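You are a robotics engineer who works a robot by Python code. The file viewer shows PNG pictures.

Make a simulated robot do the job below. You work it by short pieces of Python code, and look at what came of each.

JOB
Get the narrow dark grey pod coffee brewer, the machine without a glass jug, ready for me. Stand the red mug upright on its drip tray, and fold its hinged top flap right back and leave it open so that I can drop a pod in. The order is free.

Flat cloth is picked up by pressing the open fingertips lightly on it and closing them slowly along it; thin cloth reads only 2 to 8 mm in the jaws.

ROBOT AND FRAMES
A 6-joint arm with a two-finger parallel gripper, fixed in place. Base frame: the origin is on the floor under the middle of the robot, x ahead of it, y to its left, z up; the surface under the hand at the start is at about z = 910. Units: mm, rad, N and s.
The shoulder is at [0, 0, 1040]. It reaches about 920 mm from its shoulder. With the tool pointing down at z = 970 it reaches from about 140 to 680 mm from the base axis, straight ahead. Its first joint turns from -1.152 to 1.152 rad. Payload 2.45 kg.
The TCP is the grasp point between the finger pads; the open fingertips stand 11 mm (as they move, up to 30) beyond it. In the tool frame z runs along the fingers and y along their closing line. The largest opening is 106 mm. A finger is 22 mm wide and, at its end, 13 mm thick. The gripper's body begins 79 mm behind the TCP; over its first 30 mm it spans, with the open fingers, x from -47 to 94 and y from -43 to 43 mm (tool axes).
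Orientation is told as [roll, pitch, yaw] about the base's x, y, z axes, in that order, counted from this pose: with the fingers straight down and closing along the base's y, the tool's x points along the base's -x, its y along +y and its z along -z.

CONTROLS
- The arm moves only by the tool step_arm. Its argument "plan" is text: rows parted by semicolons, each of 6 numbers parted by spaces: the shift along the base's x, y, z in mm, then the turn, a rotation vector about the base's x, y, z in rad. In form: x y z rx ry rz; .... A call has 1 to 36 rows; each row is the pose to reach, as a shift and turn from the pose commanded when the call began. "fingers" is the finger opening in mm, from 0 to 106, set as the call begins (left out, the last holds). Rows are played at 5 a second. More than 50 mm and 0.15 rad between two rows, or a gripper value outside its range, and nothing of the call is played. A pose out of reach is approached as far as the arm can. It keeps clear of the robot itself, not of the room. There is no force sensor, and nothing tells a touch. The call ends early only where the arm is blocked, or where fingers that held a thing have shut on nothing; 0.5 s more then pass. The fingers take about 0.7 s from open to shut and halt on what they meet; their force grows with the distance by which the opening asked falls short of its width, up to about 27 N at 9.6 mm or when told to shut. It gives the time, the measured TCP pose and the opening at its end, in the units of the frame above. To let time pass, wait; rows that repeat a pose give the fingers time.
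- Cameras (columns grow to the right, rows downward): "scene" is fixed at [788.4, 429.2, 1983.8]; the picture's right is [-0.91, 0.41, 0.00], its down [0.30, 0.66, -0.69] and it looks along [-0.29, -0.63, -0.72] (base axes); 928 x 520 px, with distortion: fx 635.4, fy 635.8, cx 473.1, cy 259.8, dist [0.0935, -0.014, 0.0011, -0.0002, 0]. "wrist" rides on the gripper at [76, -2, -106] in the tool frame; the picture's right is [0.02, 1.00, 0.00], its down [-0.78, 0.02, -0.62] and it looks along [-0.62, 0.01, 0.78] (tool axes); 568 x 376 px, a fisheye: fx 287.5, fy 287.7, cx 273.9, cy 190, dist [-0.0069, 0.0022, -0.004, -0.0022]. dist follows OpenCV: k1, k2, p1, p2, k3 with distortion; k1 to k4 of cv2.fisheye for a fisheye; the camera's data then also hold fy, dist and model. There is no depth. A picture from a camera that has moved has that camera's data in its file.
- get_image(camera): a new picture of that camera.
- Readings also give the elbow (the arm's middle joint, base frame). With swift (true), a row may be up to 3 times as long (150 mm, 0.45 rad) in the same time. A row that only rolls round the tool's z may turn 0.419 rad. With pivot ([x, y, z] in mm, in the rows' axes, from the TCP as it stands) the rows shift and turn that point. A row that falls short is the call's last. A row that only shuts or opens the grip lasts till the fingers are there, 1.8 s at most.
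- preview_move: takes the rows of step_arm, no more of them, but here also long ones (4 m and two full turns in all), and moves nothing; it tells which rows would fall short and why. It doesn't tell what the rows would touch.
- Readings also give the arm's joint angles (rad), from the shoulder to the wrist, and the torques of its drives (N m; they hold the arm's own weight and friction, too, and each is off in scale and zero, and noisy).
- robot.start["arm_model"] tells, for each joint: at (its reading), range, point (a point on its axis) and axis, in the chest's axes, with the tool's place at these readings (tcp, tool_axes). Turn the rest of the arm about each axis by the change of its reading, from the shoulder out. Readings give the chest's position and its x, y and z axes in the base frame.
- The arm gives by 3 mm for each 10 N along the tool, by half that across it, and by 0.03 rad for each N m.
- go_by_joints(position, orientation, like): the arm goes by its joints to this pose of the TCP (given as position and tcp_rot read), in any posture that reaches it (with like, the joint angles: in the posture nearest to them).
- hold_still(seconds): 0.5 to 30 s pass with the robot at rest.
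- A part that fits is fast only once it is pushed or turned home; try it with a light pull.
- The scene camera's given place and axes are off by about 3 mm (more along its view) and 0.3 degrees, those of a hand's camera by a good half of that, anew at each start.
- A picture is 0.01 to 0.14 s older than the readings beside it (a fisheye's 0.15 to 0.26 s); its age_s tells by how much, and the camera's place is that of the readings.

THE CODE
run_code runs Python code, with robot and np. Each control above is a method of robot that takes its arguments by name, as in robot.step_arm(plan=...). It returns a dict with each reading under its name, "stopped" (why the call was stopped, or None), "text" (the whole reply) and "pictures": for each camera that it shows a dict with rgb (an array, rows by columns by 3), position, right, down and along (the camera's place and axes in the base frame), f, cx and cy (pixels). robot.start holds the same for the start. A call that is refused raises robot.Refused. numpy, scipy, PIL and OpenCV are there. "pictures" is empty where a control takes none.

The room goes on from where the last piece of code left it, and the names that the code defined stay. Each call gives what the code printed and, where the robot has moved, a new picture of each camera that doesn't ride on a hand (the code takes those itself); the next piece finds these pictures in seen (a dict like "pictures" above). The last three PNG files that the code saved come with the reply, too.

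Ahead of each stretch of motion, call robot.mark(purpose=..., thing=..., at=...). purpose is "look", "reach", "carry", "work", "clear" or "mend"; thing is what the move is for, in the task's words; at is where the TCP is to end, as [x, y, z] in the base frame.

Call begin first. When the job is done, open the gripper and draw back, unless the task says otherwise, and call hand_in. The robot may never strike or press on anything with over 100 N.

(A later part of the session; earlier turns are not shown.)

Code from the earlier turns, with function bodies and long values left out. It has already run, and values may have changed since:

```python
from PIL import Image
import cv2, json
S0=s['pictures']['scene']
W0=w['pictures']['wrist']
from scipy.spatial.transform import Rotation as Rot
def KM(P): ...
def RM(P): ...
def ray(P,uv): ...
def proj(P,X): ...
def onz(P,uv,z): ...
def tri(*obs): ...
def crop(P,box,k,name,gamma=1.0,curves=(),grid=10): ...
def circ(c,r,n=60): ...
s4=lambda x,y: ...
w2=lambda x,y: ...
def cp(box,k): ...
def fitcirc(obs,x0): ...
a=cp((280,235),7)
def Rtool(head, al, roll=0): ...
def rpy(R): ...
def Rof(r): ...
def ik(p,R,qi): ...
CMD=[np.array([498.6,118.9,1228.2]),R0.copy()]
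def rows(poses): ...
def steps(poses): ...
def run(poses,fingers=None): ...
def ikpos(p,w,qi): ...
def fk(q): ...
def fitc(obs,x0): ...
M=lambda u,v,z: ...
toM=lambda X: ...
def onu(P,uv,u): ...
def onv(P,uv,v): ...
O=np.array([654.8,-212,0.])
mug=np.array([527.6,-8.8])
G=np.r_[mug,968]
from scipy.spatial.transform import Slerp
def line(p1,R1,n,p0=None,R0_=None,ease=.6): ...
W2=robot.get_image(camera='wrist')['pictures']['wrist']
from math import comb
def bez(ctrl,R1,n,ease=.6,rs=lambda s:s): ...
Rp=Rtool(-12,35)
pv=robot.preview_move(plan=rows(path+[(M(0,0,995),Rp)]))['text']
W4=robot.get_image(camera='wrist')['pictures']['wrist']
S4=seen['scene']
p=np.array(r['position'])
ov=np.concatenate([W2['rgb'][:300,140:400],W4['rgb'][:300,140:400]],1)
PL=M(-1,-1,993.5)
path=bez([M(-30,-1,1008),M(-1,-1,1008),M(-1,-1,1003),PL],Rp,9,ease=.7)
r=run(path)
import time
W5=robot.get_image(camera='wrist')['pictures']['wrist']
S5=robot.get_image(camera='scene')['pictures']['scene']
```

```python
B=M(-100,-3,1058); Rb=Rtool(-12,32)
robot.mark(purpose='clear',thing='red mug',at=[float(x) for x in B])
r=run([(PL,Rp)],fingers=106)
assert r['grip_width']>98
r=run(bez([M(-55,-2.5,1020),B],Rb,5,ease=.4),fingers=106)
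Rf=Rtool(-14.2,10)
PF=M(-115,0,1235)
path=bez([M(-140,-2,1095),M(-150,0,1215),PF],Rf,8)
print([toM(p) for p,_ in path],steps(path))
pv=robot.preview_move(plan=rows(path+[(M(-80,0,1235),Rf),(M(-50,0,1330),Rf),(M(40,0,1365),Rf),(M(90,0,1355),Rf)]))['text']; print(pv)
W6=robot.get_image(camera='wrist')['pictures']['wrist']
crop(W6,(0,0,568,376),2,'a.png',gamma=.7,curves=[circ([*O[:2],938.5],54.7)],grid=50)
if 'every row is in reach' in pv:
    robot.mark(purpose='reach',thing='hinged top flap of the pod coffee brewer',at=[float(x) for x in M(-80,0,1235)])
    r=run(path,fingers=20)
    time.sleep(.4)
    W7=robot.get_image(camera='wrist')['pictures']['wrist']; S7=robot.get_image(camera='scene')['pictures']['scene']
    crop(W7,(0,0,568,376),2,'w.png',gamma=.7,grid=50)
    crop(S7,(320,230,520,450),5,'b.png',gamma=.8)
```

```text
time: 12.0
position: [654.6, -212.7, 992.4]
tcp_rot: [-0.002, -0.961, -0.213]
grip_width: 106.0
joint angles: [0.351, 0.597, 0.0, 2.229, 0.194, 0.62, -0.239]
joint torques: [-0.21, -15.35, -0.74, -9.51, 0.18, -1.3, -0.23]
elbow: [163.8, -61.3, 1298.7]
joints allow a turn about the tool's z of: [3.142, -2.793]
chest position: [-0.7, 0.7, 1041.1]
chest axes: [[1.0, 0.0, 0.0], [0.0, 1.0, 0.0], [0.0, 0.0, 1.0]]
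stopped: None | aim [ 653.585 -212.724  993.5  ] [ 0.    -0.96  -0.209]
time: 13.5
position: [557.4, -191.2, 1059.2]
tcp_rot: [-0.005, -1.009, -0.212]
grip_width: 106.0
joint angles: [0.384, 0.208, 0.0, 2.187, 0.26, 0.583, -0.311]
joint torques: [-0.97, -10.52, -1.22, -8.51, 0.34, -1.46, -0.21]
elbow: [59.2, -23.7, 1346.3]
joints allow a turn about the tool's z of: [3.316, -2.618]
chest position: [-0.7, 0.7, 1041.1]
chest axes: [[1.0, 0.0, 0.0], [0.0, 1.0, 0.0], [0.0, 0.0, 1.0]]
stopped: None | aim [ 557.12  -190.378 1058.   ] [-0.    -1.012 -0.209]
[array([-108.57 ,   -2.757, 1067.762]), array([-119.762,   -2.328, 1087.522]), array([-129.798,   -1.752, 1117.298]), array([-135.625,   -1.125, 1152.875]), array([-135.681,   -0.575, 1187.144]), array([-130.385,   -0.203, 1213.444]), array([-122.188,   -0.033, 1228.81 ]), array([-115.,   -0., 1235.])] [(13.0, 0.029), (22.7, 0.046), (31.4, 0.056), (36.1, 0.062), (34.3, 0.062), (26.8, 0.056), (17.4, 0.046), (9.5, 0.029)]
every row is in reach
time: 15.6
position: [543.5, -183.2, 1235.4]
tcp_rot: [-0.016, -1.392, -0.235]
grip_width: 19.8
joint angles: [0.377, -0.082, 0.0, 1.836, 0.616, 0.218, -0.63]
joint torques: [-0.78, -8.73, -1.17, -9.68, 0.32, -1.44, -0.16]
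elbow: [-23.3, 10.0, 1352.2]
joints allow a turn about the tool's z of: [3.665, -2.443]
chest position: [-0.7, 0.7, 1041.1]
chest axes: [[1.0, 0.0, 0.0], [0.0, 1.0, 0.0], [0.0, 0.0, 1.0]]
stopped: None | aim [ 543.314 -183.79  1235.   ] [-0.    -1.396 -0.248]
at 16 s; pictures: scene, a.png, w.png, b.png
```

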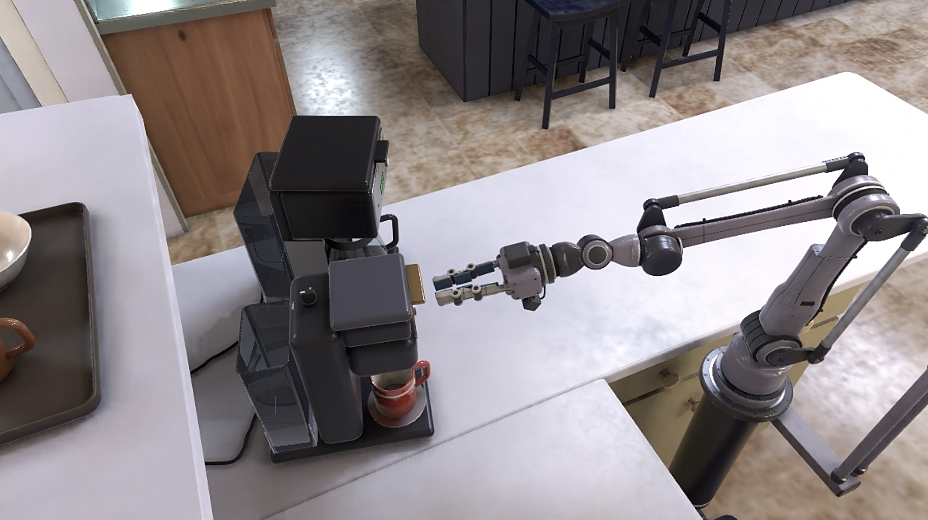

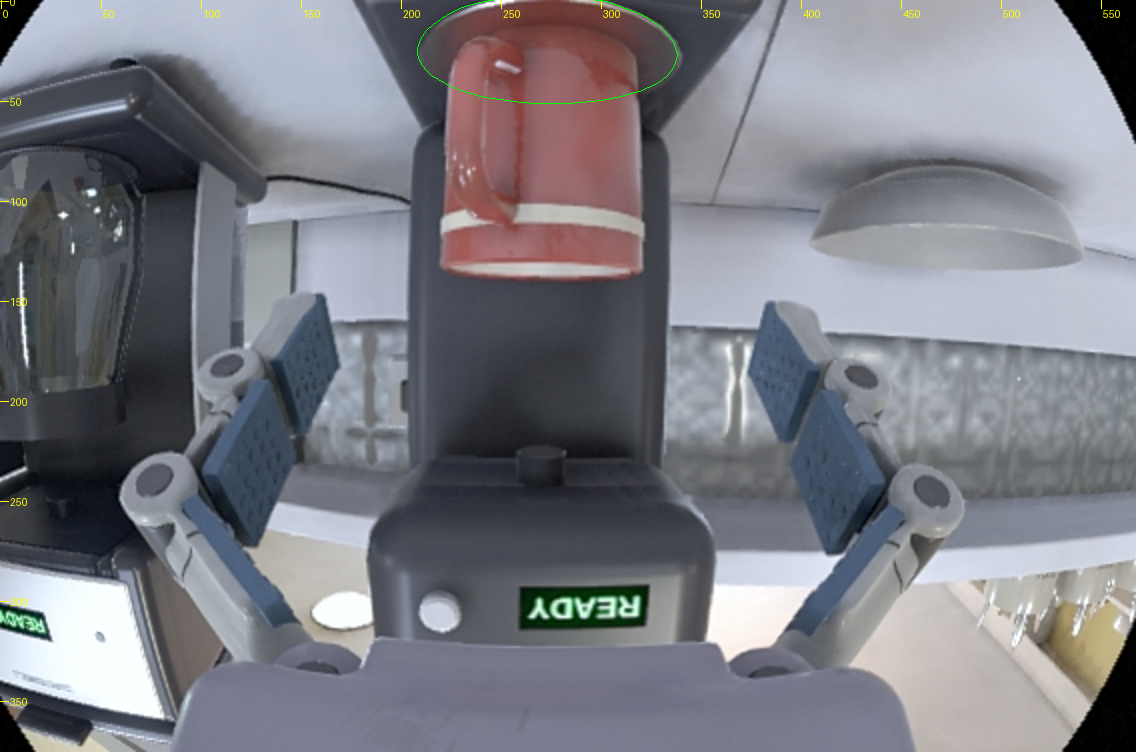

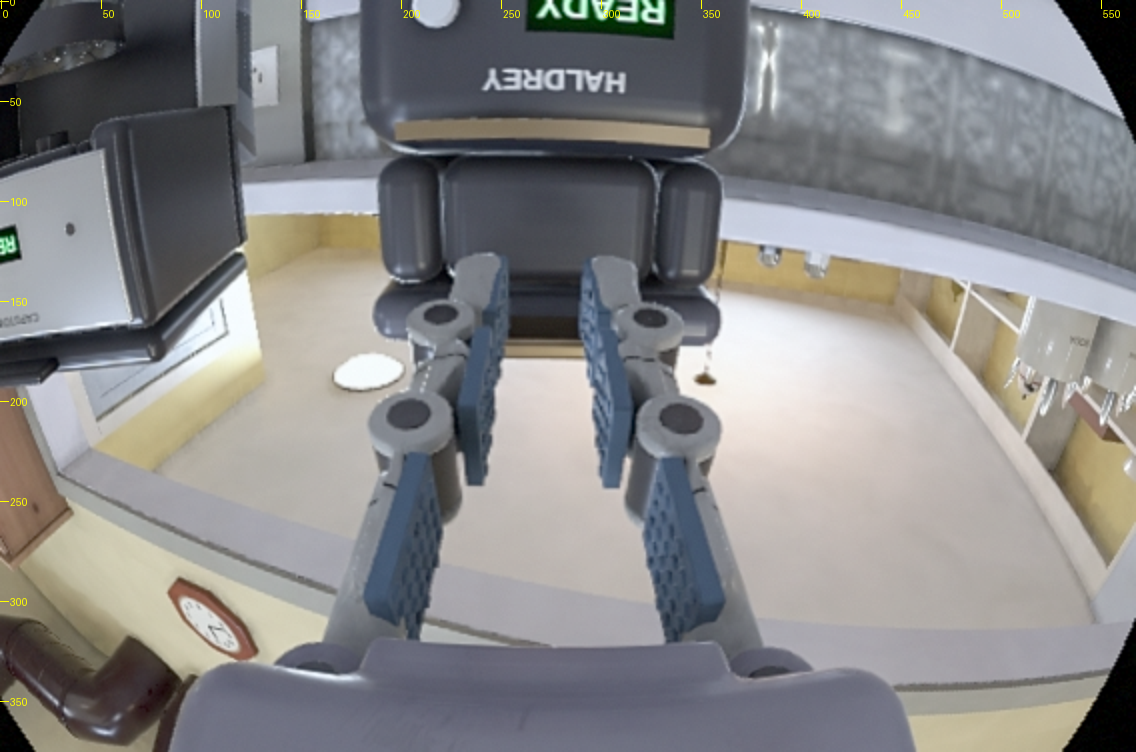

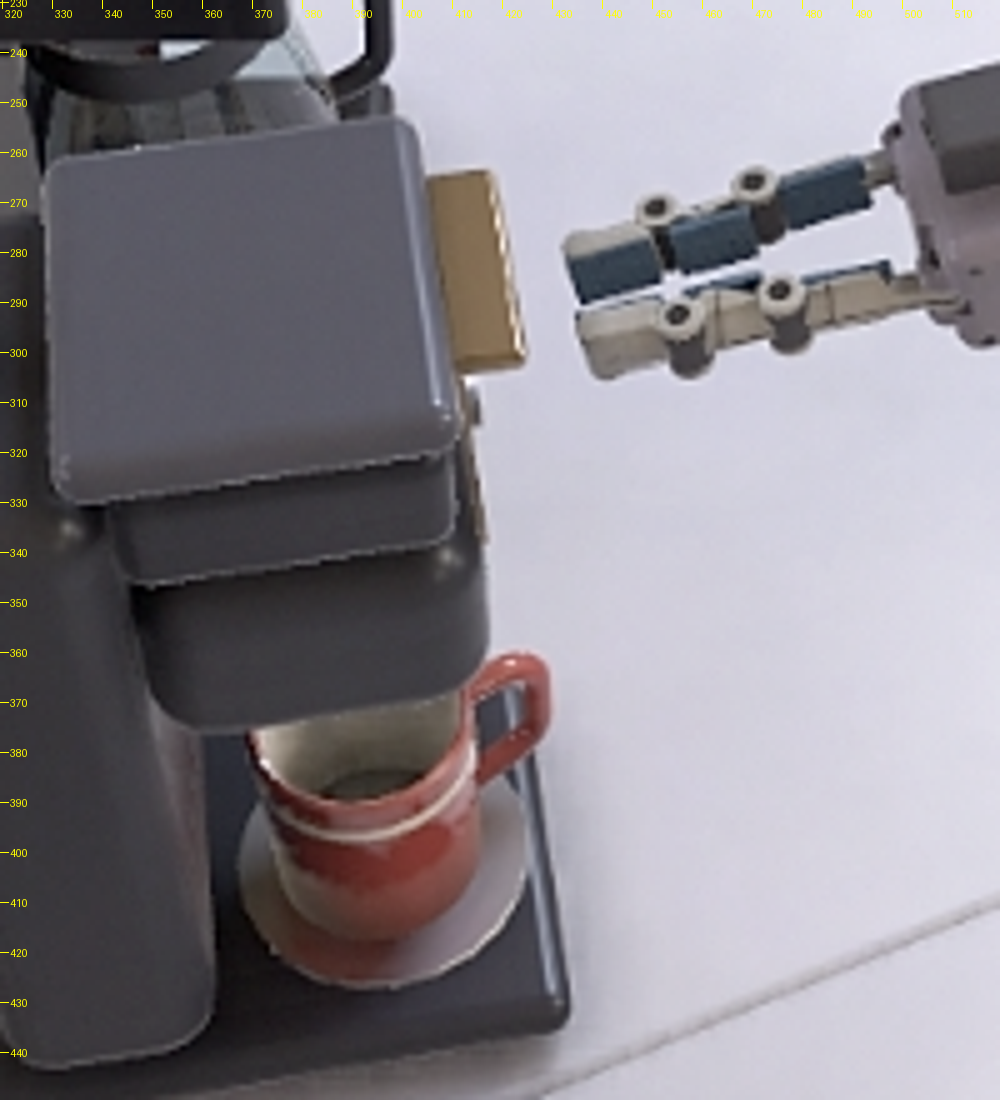

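```python
b7=cp((320,230),5)
p7=np.array(r['position']); R7=Rof(r['tcp_rot'])
for n,uv in [('tab root',(545,316)),('tab front low',(545,345)),('tab front top',(545,357)),('wall top',(545,278)),('lid low',(545,290))]:
    print(n,[onu(W7,w2(*uv),u) for u in (-40,-44,-66)])
print('stripe end',toM(tri((S7,a(957,718)),(W7,w2(709,138)))[0]), 'other end',onu(W7,w2(396,131),-47))
print('display',toM(tri((W6,w2(647,627)),(W7,w2(674,38)))[0]),toM(tri((W6,w2(521,629)),(W7,w2(526,30)))[0]))
print('tab near front top',onv(S7,a(1012,455),38),'low',onv(S7,a(1015,477),38),'far',onv(S7,a(968,203),-38),'root',onv(S7,a(918,468),38))
print('tip far finger inner top/bottom',onv(S7,b7(566,258),-10),onv(S7,b7(584,303),-10),'near finger inner top',onv(S7,b7(577,311),10))
print('model tip',toM(p7+R7@[-11,0,30]),toM(p7+R7@[11,0,30]))
print('wrist tip low',onv(W7,w2(503,257),-9.5),onv(W7,w2(588,259),10.5))
print('knuckle',onv(S7,b7(678,315),20),onv(S7,b7(655,207),-20))
def lidcurves(th,h=(70,1250)):
    t=np.radians(th)
    def T(u,v,z):
        du,dz=u-h[0],z-h[1]; return M(h[0]+du*np.cos(t)+dz*np.sin(t),v,h[1]-du*np.sin(t)+dz*np.cos(t))
    L=[]
    for (u0,u1,w,z0,z1) in [(-44,73,66,1243,1264),(-66,-44,38,1250,1257)]:
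        for z in (z0,z1): L.append([T(u0,-w,z),T(u1,-w,z),T(u1,w,z),T(u0,w,z),T(u0,-w,z)])
    return L
crop(S7,(280,235,480,400),6,'a.png',gamma=.6,curves=lidcurves(0))
crop(W7,(170,40,390,220),5,'b.png',gamma=.6,curves=lidcurves(0))
crop(W0,(0,220,120,376),7,'c.png',gamma=.6,curves=lidcurves(0))
```

```text
tab root [array([ -40.   ,   -2.03 , 1255.612]), array([ -44.   ,   -2.053, 1254.014]), array([ -66.   ,   -2.18 , 1245.226])]
tab front low [array([ -40.  ,   -1.79, 1267.03]), array([ -44.   ,   -1.818, 1265.194]), array([ -66.   ,   -1.973, 1255.093])]
tab front top [array([ -40.   ,   -1.688, 1271.908]), array([ -44.   ,   -1.718, 1269.969]), array([ -66.   ,   -1.885, 1259.308])]
wall top [array([ -40.   ,   -2.335, 1241.316]), array([ -44.   ,   -2.351, 1240.017]), array([ -66.   ,   -2.443, 1232.873])]
lid low [array([ -40.   ,   -2.24 , 1245.758]), array([ -44.   ,   -2.258, 1244.367]), array([ -66.   ,   -2.361, 1236.712])]
stripe end [ -46.117   49.991 1188.393] other end [ -47.     -50.866 1189.122]
display [ -52.657   36.112 1157.74 ] [ -52.049   -8.473 1157.888]
tab near front top [ -64.031   38.    1259.235] low [ -64.272   38.    1251.924] far [ -63.483  -38.    1258.298] root [ -43.992   38.    1259.198]
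tip far finger inner top/bottom [ -82.681  -10.    1243.848] [ -87.419  -10.    1221.532] near finger inner top [ -83.307   10.    1241.199]
model tip [ -83.486    0.541 1240.89 ] [ -87.399    0.491 1219.241]
wrist tip low [-143.129   -9.5   1204.419] [ -62.49    10.5   1227.551]
knuckle [-113.354   20.    1244.541] [-112.524  -20.    1250.956]
at 16 s; pictures: a.png, b.png, c.png
```

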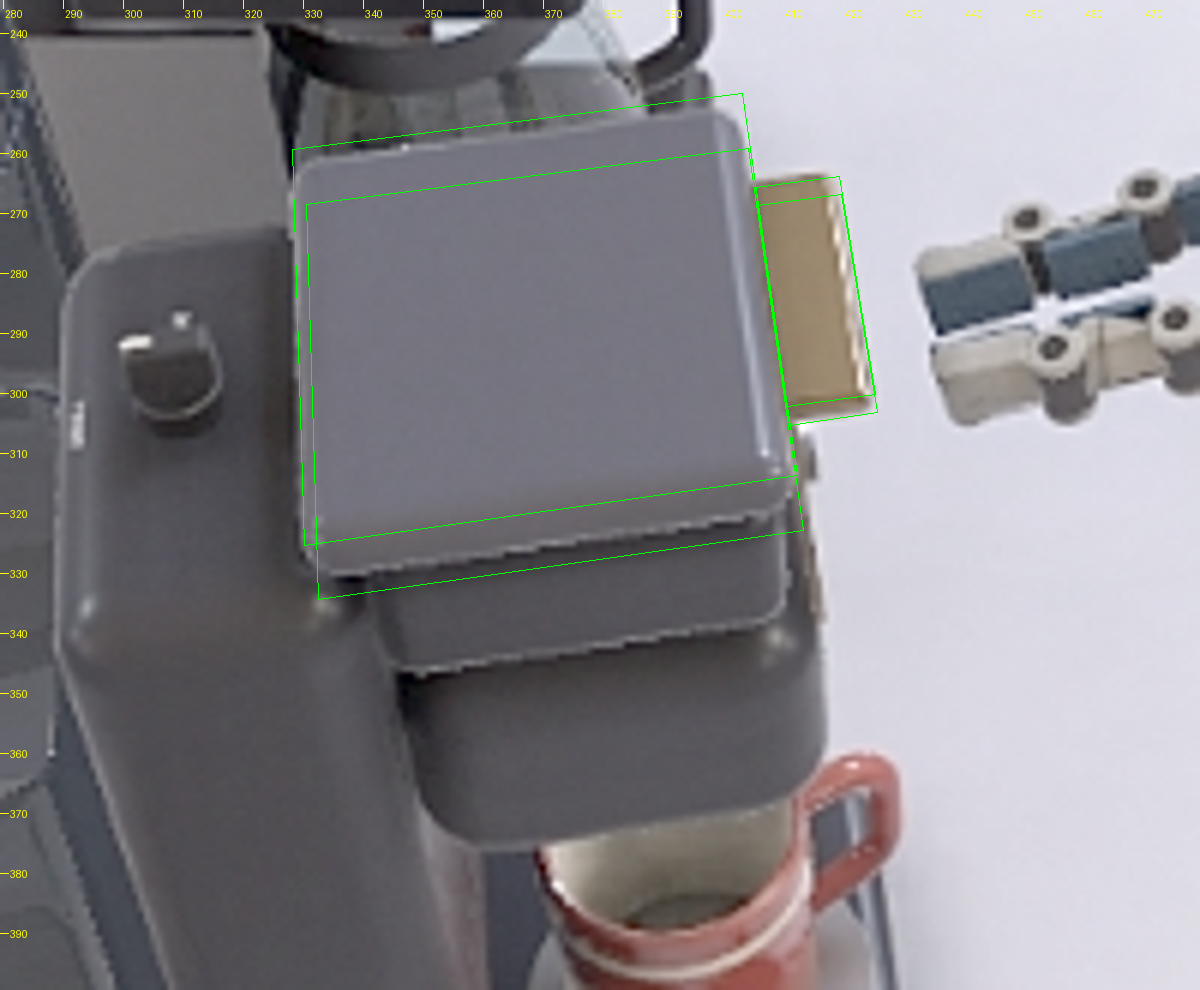

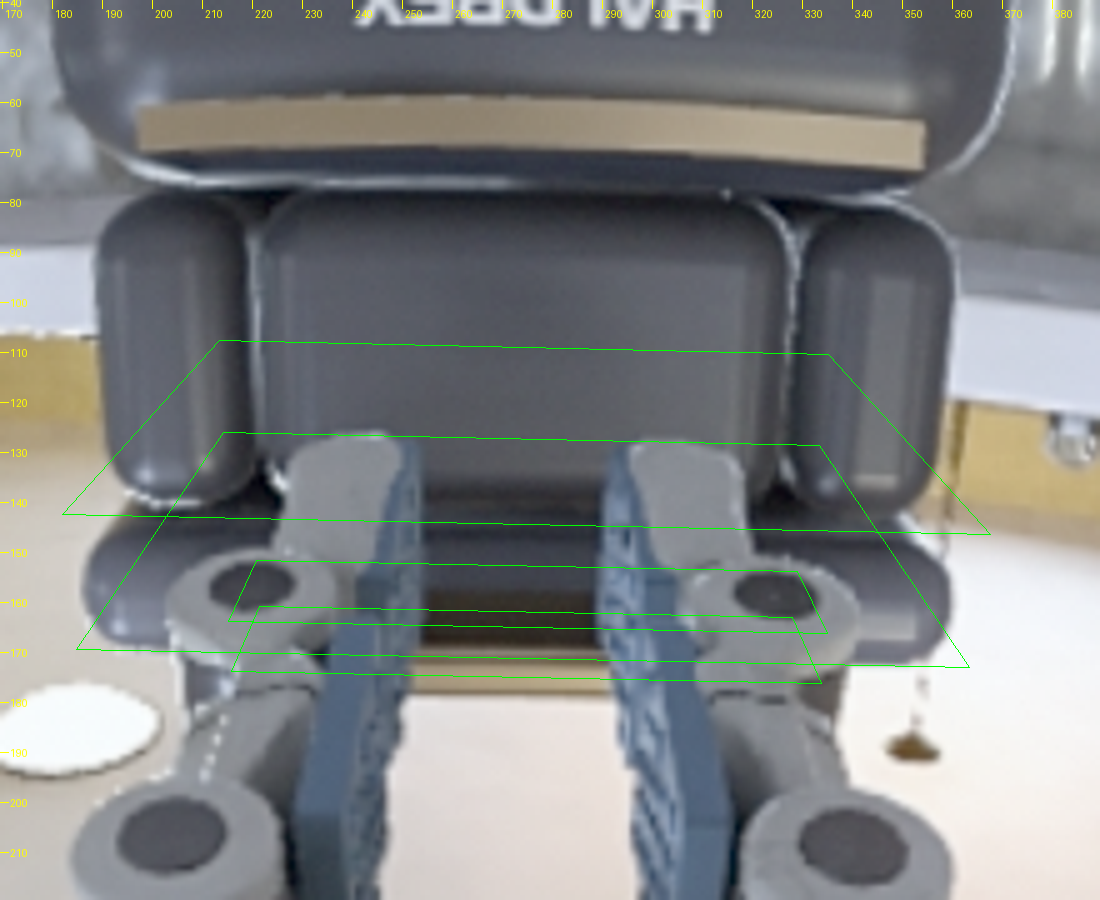

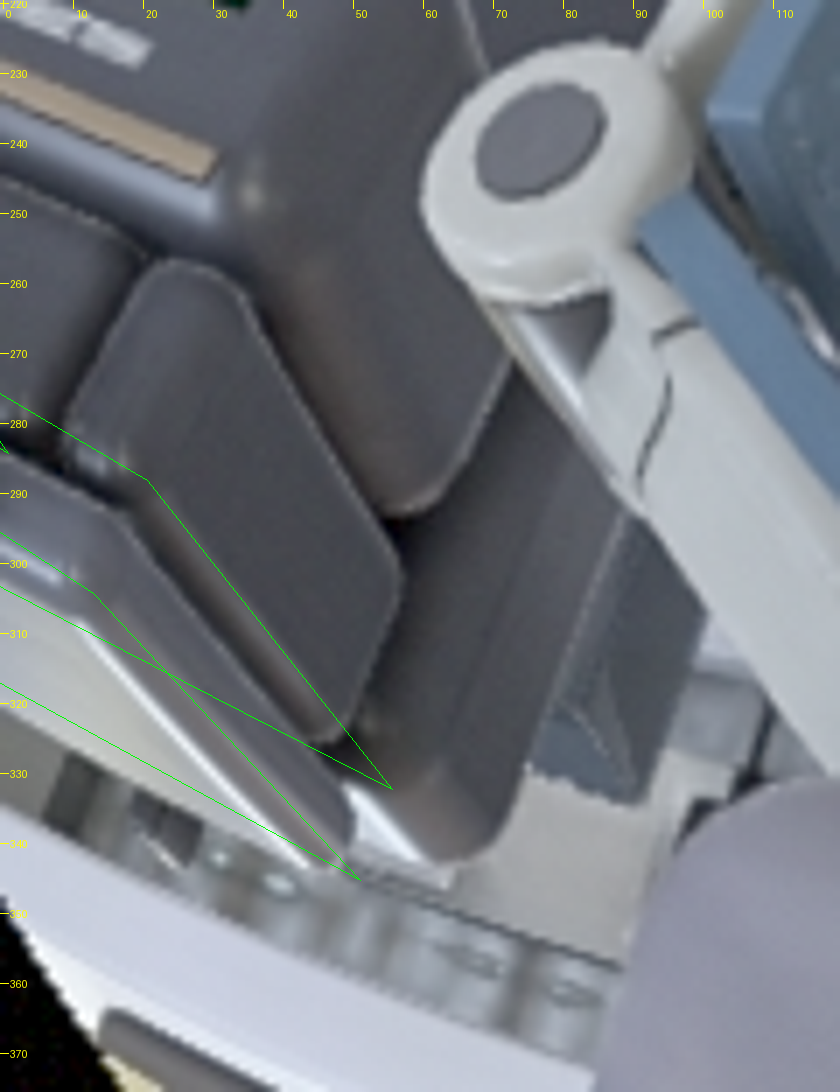

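```python
TIP=np.array([-11,0,30.])
def arc(th,h=(70,1250),pt=(-53,1253.5),R=Rf):
    t=np.radians(th); du,dz=pt[0]-h[0],pt[1]-h[1]
    tip=M(h[0]+du*np.cos(t)+dz*np.sin(t),0,h[1]-du*np.sin(t)+dz*np.cos(t))
    return tip-R@TIP,R
path=[(M(-70,0,1241)-Rf@TIP,Rf),(M(-56,0,1243)-Rf@TIP,Rf),(M(-53,0,1249)-Rf@TIP,Rf)]+[arc(t) for t in (2,7,13,20,27,34,41,47,52)]
print(steps(path)); pv=robot.preview_move(plan=rows(path))['text']; print(pv)
assert 'every row is in reach' in pv
robot.mark(purpose='work',thing='hinged top flap of the pod coffee brewer',at=[float(x) for x in path[-1][0]])
r=run(path); time.sleep(.4)
W8=robot.get_image(camera='wrist')['pictures']['wrist']; S8=robot.get_image(camera='scene')['pictures']['scene']
crop(W8,(0,0,568,376),2,'w.png',gamma=.7,grid=50,curves=lidcurves(52))
crop(S8,(270,190,450,370),6,'a.png',gamma=.6,curves=lidcurves(52))
```

```text
[(13.6, 0.0), (14.1, 0.0), (6.7, 0.0), (8.8, 0.0), (10.7, 0.0), (12.9, 0.0), (15.0, 0.0), (15.0, 0.0), (15.0, 0.0), (15.0, 0.0), (12.9, 0.0), (10.7, 0.0)]
every row is in reach
time: 18.3
position: [618.8, -203.5, 1346.3]
tcp_rot: [-0.016, -1.395, -0.234]
grip_width: 19.8
joint angles: [0.354, 0.145, 0.0, 1.445, 0.538, 0.206, -0.548]
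joint torques: [-0.47, -10.33, -1.01, -9.23, 0.22, -0.89, -0.19]
elbow: [43.8, -18.0, 1350.3]
joints allow a turn about the tool's z of: [3.491, -2.443]
chest position: [-0.9, 0.8, 1041.1]
chest axes: [[1.0, 0.0, 0.0002], [0.0, 1.0, -0.0001], [-0.0002, 0.0001, 1.0]]
stopped: None | aim [ 621.429 -203.556 1343.457] [ 0.    -1.396 -0.248]
at 18 s; pictures: scene, w.png, a.png
```

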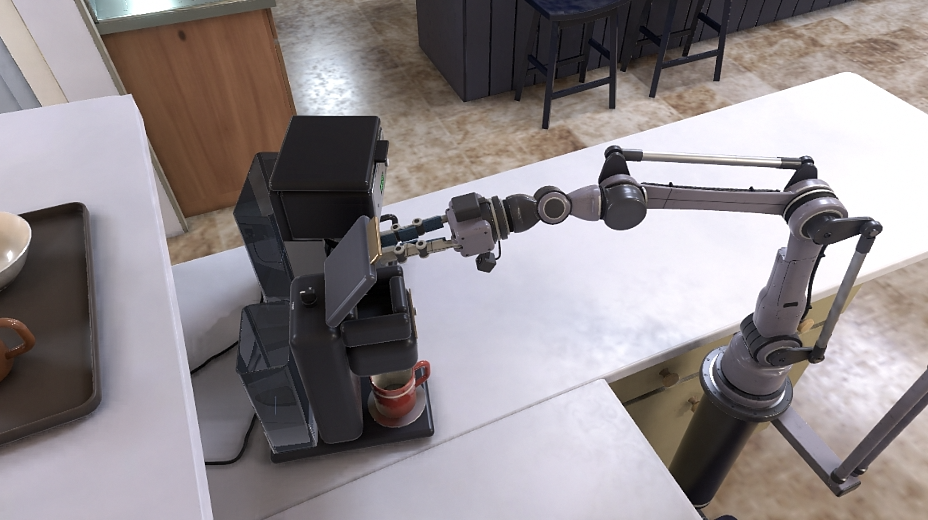

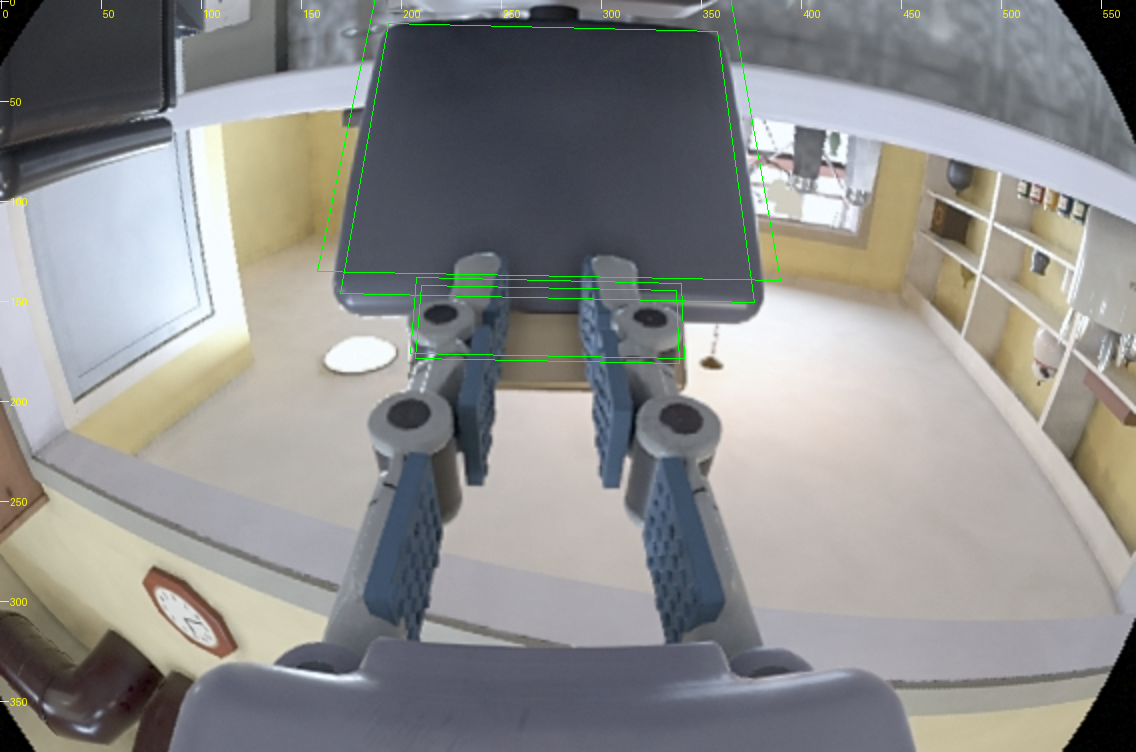

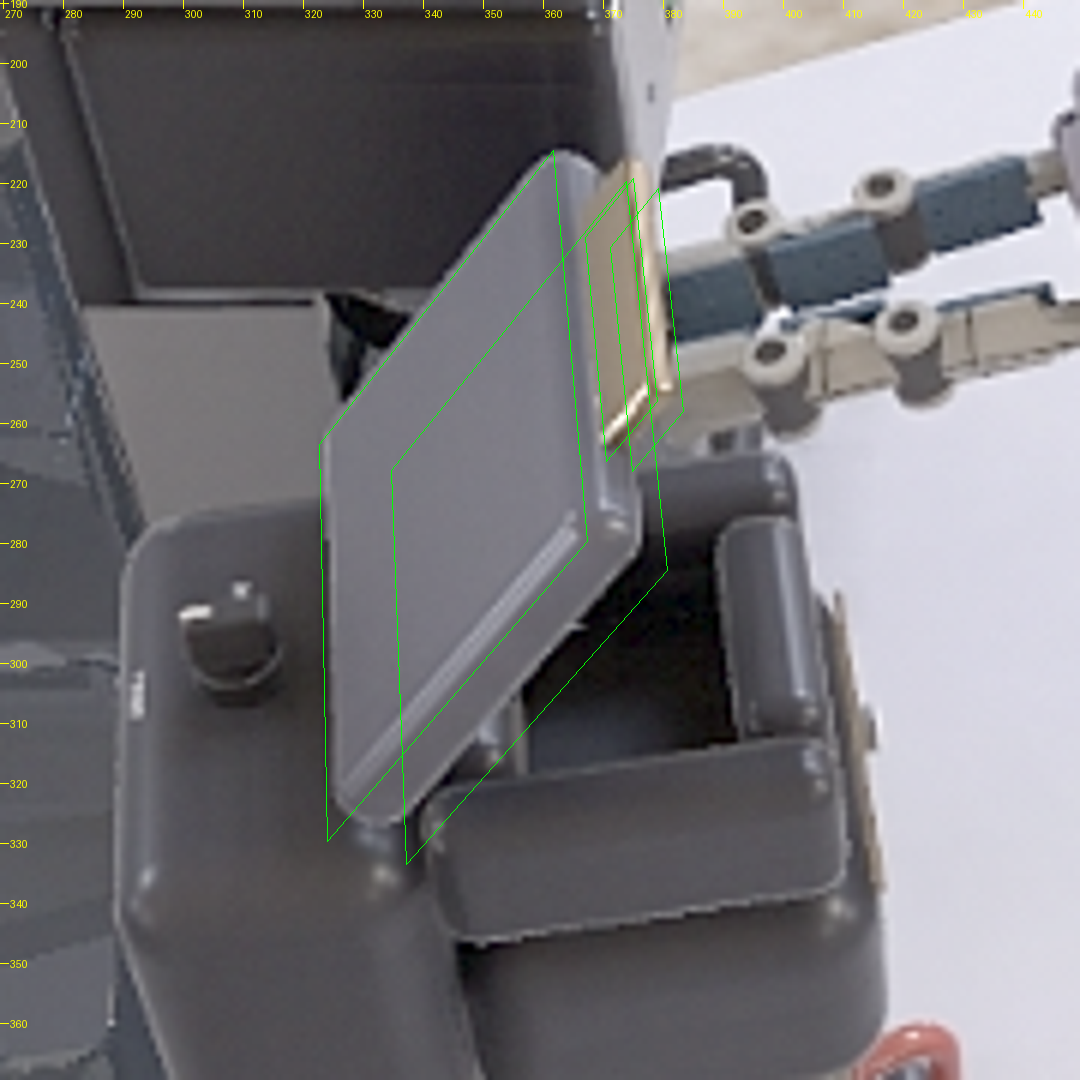

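```python
a8=cp((270,190),6)
def shift(A,B,box):
    g=lambda P:cv2.cvtColor(P['rgb'],cv2.COLOR_RGB2GRAY)[box[1]:box[3],box[0]:box[2]].astype(np.float32)
    w=np.eye(2,3,dtype=np.float32); cc,w=cv2.findTransformECC(g(A),g(B),w,cv2.MOTION_TRANSLATION); return w[:,2]
print('brewer shift px',shift(S0,S8,(230,300,300,400)),shift(S0,S8,(265,430,440,470)))
print('tab near front top',onv(S8,a8(655,380),38),'low',onv(S8,a8(675,392),38),'root',onv(S8,a8(603,440),38),'far',onv(S8,a8(624,158),-38))
print('rear end centre closed',onv(S0,a(385,640),58),'now',onv(S8,a8(372,798),58))
print('front end centre closed',onv(S0,a(890,568),58),'now',onv(S8,a8(608,528),58))
p8=np.array(r['position']);R8=Rof(r['tcp_rot']); print('tip',toM(p8+R8@TIP))
def lidpts(th,h):
    t=np.radians(th)
    def T(u,v,z):
        du,dz=u-h[0],z-h[1]; return M(h[0]+du*np.cos(t)+dz*np.sin(t),v,h[1]-du*np.sin(t)+dz*np.cos(t))
    return T
def lidcurves(th,h):
    T=lidpts(th,h); L=[]
    for (u0,u1,w,zs) in [(-44,73,62,(1256,)),(-65,-44,38,(1253.5,1259.5))]:
        for z in zs: L.append([T(u0,-w,z),T(u1,-w,z),T(u1,0,z),T(u1,w,z),T(u0,w,z),T(u0,0,z),T(u0,-w,z)])
    return L
for u in (-10,-8,-6): print(onu(W8,w2(545,383),u),onu(W8,w2(545,390),u+4))
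crop(W8,(140,0,420,220),4,'w.png',gamma=.7,grid=50,curves=lidcurves(53,(73,1252)))
crop(S8,(270,190,450,370),6,'a.png',gamma=.6,curves=lidcurves(53,(73,1252)))
```

```text
brewer shift px [-0.003 -0.058] [0.071 0.107]
tab near front top [  -8.382   38.    1368.454] low [ -12.393   38.    1363.851] root [   5.23    38.    1351.355] far [  -6.748  -38.    1368.175]
rear end centre closed [  68.736   58.    1251.722] now [  71.64    58.    1260.348]
front end centre closed [ -35.423   58.    1251.933] now [   6.335   58.    1343.41 ]
tip [  -5.524   -0.635 1351.884]
[ -10.      -0.683 1367.851] [  -6.      -0.598 1372.381]
[  -8.      -0.664 1368.938] [  -4.      -0.578 1373.5  ]
[  -6.      -0.644 1370.025] [  -2.      -0.558 1374.619]
at 18 s; pictures: w.png, a.png
```

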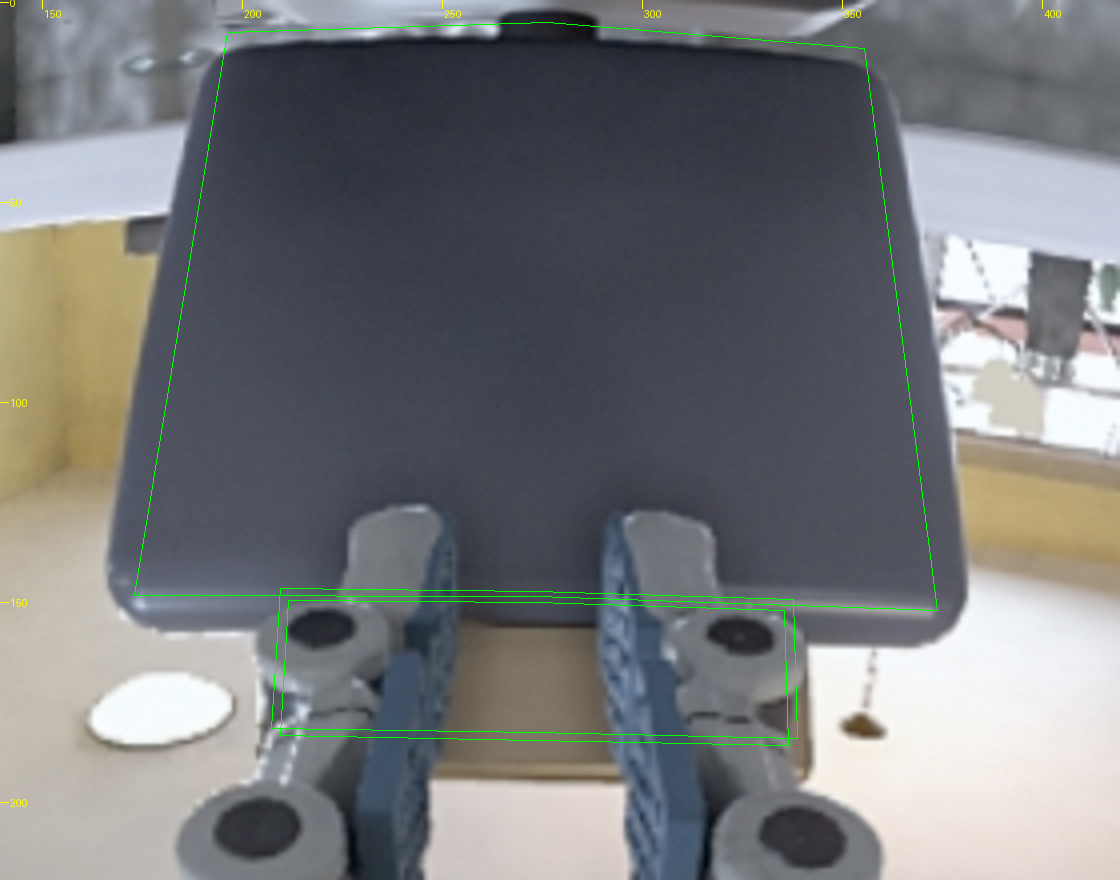

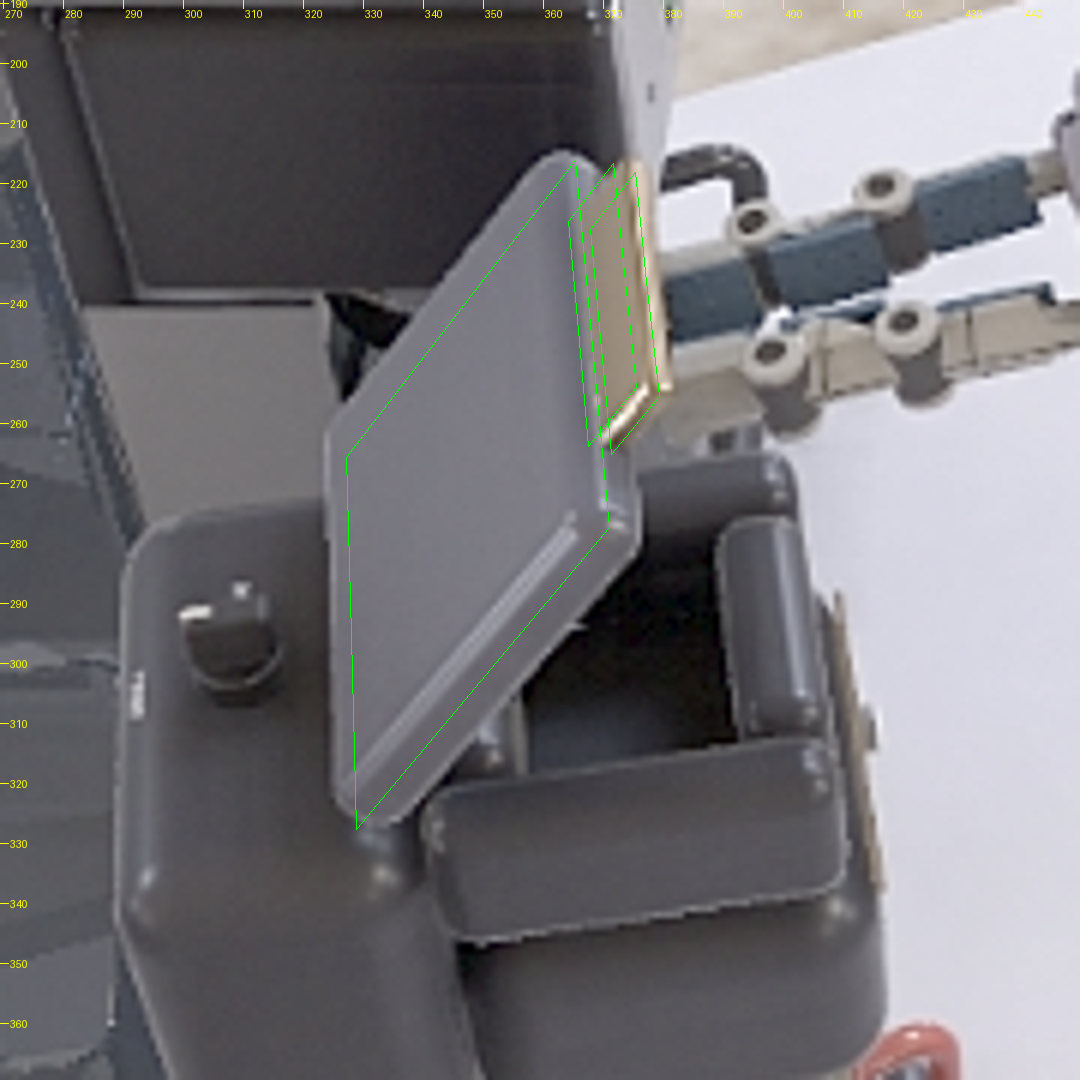

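```python
H=(76.5,1256)
def arc2(t): return arc(t,H,(-52,np.interp(t,[52,75,100],[1251,1249.5,1246.5])))
path=[arc2(t) for t in (55,61,68,75,82,88,93,96)]
print(steps(path)); pv=robot.preview_move(plan=rows(path+[arc2(105),arc2(115)]))['text']; print(pv)
assert 'every row is in reach' in pv
robot.mark(purpose='work',thing='hinged top flap of the pod coffee brewer',at=[float(x) for x in path[-1][0]])
r=run(path); time.sleep(.4)
W9=robot.get_image(camera='wrist')['pictures']['wrist']; S9=robot.get_image(camera='scene')['pictures']['scene']
print('brewer shift px',shift(S0,S9,(230,340,300,420)),shift(S0,S9,(265,430,440,470)))
crop(W9,(0,0,568,376),2,'w.png',gamma=.7,grid=50,curves=lidcurves(96,H))
crop(S9,(250,180,430,360),6,'a.png',gamma=.6,curves=lidcurves(96,H))
```

```text
[(9.3, 0.0), (13.1, 0.0), (15.3, 0.0), (15.3, 0.0), (14.9, 0.0), (12.8, 0.0), (10.6, 0.0), (6.4, 0.0)]
every row is in reach
time: 20.4
position: [702.1, -224.6, 1380.0]
tcp_rot: [-0.014, -1.393, -0.233]
grip_width: 19.8
joint angles: [0.335, 0.492, 0.0, 1.199, 0.452, 0.199, -0.463]
joint torques: [-0.56, -15.61, -1.43, -9.73, 0.04, -1.57, -0.16]
elbow: [137.1, -47.4, 1315.8]
joints allow a turn about the tool's z of: [3.491, -2.618]
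chest position: [-0.7, 0.7, 1041.1]
chest axes: [[1.0, 0.0, 0.0], [0.0, 1.0, 0.0], [0.0, 0.0, 1.0]]
stopped: None | aim [ 702.794 -224.144 1379.115] [ 0.    -1.396 -0.248]
brewer shift px [-0.002 -0.043] [0.058 0.106]
at 20 s; pictures: scene, w.png, a.png
```

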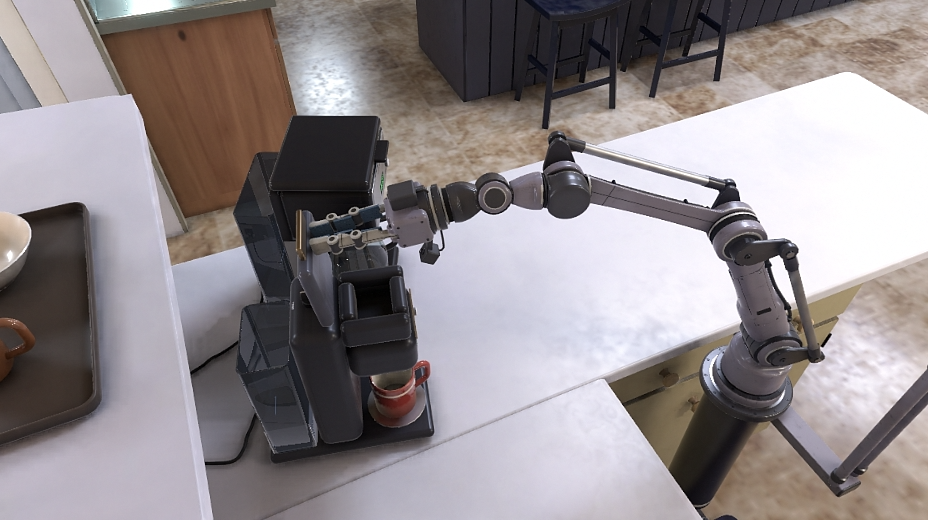

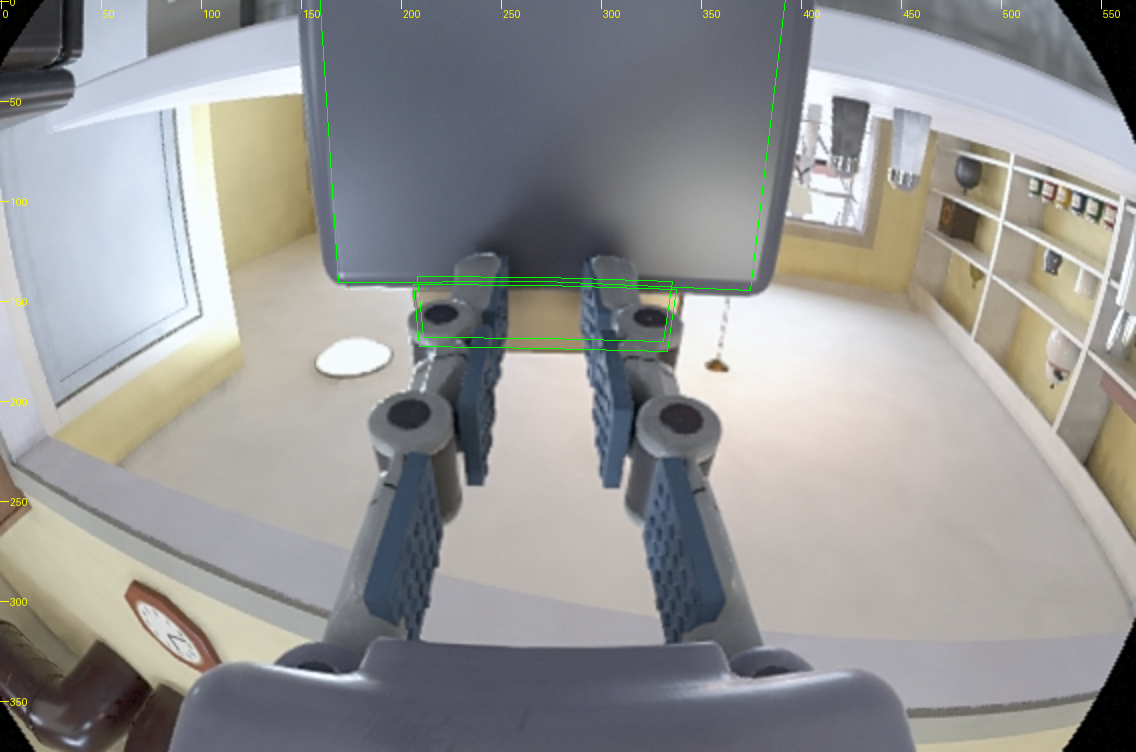

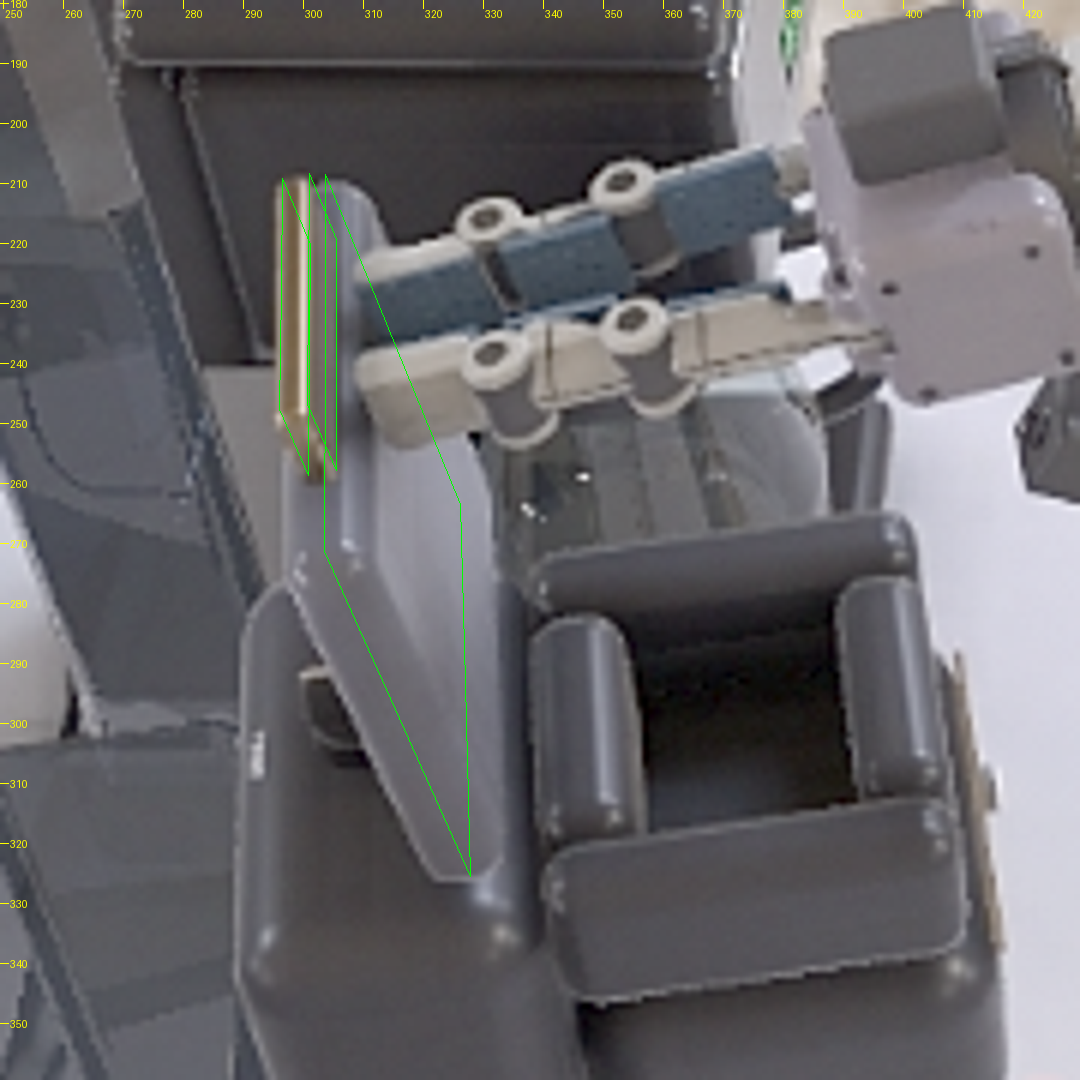

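```python
robot.mark(purpose='work',thing='hinged top flap of the pod coffee brewer',at=[float(x) for x in arc2(108)[0]])
tq0=np.array(r['joint torques']); log=[]
for t in (99,102,105,108):
    P,R=arc2(t)
    r=robot.step_arm(plan=rows([(P,R)])); CMD[0]=P.copy(); CMD[1]=R.copy()
    S=robot.get_image(camera='scene')['pictures']['scene']
    lag=toM(P)-toM(np.array(r['position'])); sh=shift(S9,S,(345,285,420,375)); tq=np.array(r['joint torques'])
    print(t,'lag',lag,'shift',sh,'tq',tq,r['chest position'],r['stopped']); log.append((t,S))
    if r['stopped'] or lag[0]>1.9 or np.abs(sh).max()>.25 or tq[1]-tq0[1]>1.2: break
    tq0=tq
W10=robot.get_image(camera='wrist')['pictures']['wrist']; S10=S
crop(S10,(250,180,430,360),6,'a.png',gamma=.6,curves=lidcurves(t,H))
```

```text
99 lag [0.074 0.423 0.362] shift [ 0.001 -0.007] tq [ -0.66 -15.61  -1.46  -9.77   0.11  -1.54  -0.28] [-0.7, 0.7, 1041.1] None
102 lag [ 3.944  0.56  -2.056] shift [-0.667 -0.126] tq [ -1.15 -12.42  -1.15  -8.02   0.15  -1.52  -0.1 ] [-1.0, 0.8, 1041.1] None
at 22 s; pictures: scene, a.png
```

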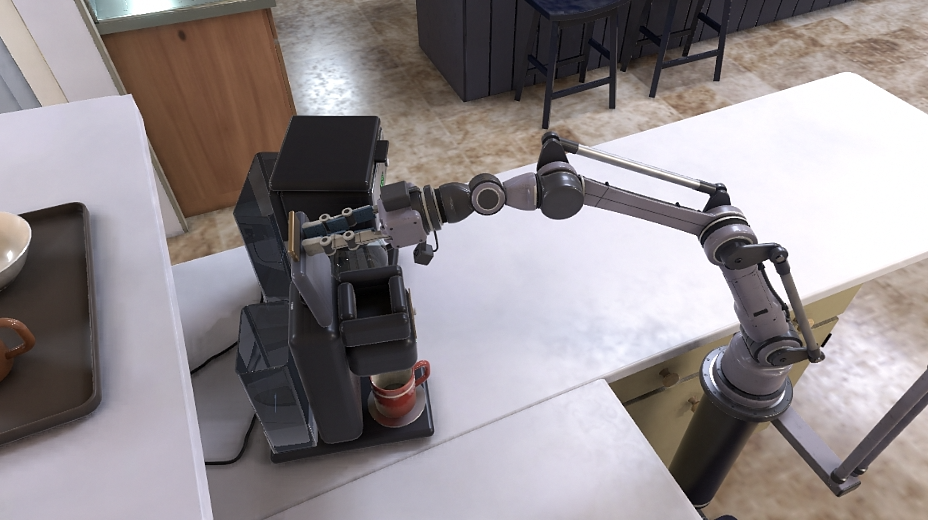

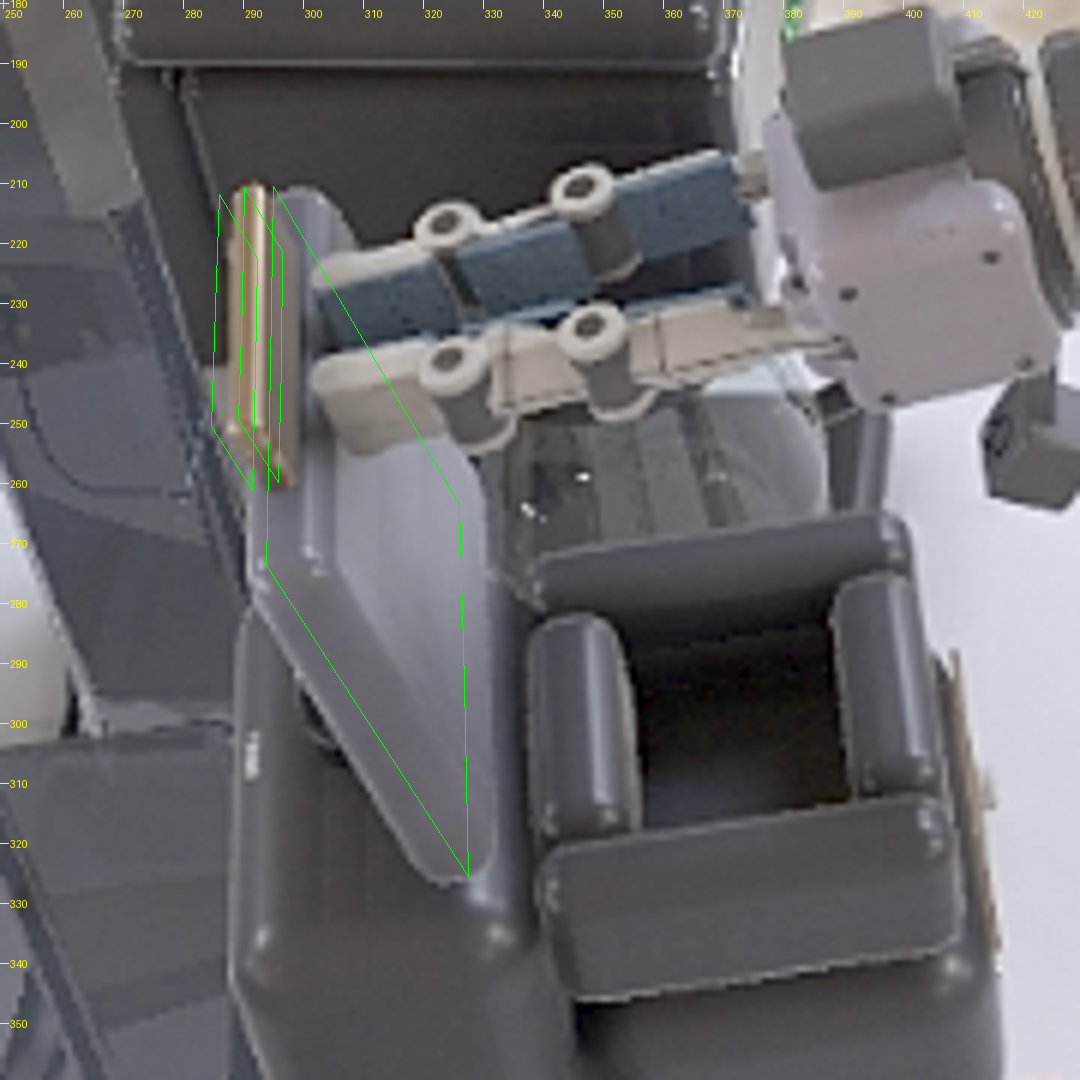

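```python
E=M(-170,0,1385)
path=line(E,Rtool(-14.2,18),8,ease=.8)
pv=robot.preview_move(plan=rows(path))['text']; print(pv,steps(path))
assert 'every row is in reach' in pv
robot.mark(purpose='clear',thing='hinged top flap of the pod coffee brewer',at=[float(x) for x in E])
r=run(path,fingers=106)
S11=robot.get_image(camera='scene')['pictures']['scene']
time.sleep(2.2)
S12=robot.get_image(camera='scene')['pictures']['scene']; W12=robot.get_image(camera='wrist')['pictures']['wrist']
print('head shift',shift(S9,S12,(345,285,420,375)),'base shift',shift(S0,S12,(265,430,440,470)),'flap creep',shift(S11,S12,(280,200,335,330)),'other machine',shift(S0,S12,(265,110,395,195)))
crop(S12,(240,180,460,480),4,'a.png',gamma=.7,curves=lidcurves(100,H)+[circ([*O[:2],1030],40)])
crop(W12,(0,0,568,376),2,'w.png',gamma=.7,grid=50)
```

```text
every row is in reach [(13.8, 0.008), (26.9, 0.016), (35.6, 0.021), (40.0, 0.024), (40.0, 0.024), (35.6, 0.021), (26.9, 0.016), (13.8, 0.008)]
time: 23.7
position: [490.0, -171.2, 1385.0]
tcp_rot: [0.005, -1.258, -0.253]
grip_width: 105.9
joint angles: [0.398, -0.197, 0.0, 1.183, 0.435, 0.346, -0.459]
joint torques: [-0.57, -7.06, -0.72, -10.08, 0.14, -1.26, -0.11]
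elbow: [-54.4, 25.4, 1344.4]
joints allow a turn about the tool's z of: [3.491, -2.443]
chest position: [-0.7, 0.7, 1041.1]
chest axes: [[1.0, 0.0, 0.0], [0.0, 1.0, 0.0], [0.0, 0.0, 1.0]]
stopped: None | aim [ 489.994 -170.298 1385.   ] [ 0.    -1.257 -0.248]
head shift [-0.014 -0.031] base shift [0.055 0.127] flap creep [ 0.    -0.012] other machine [-0.004  0.003]
at 24 s; pictures: scene, a.png, w.png
```

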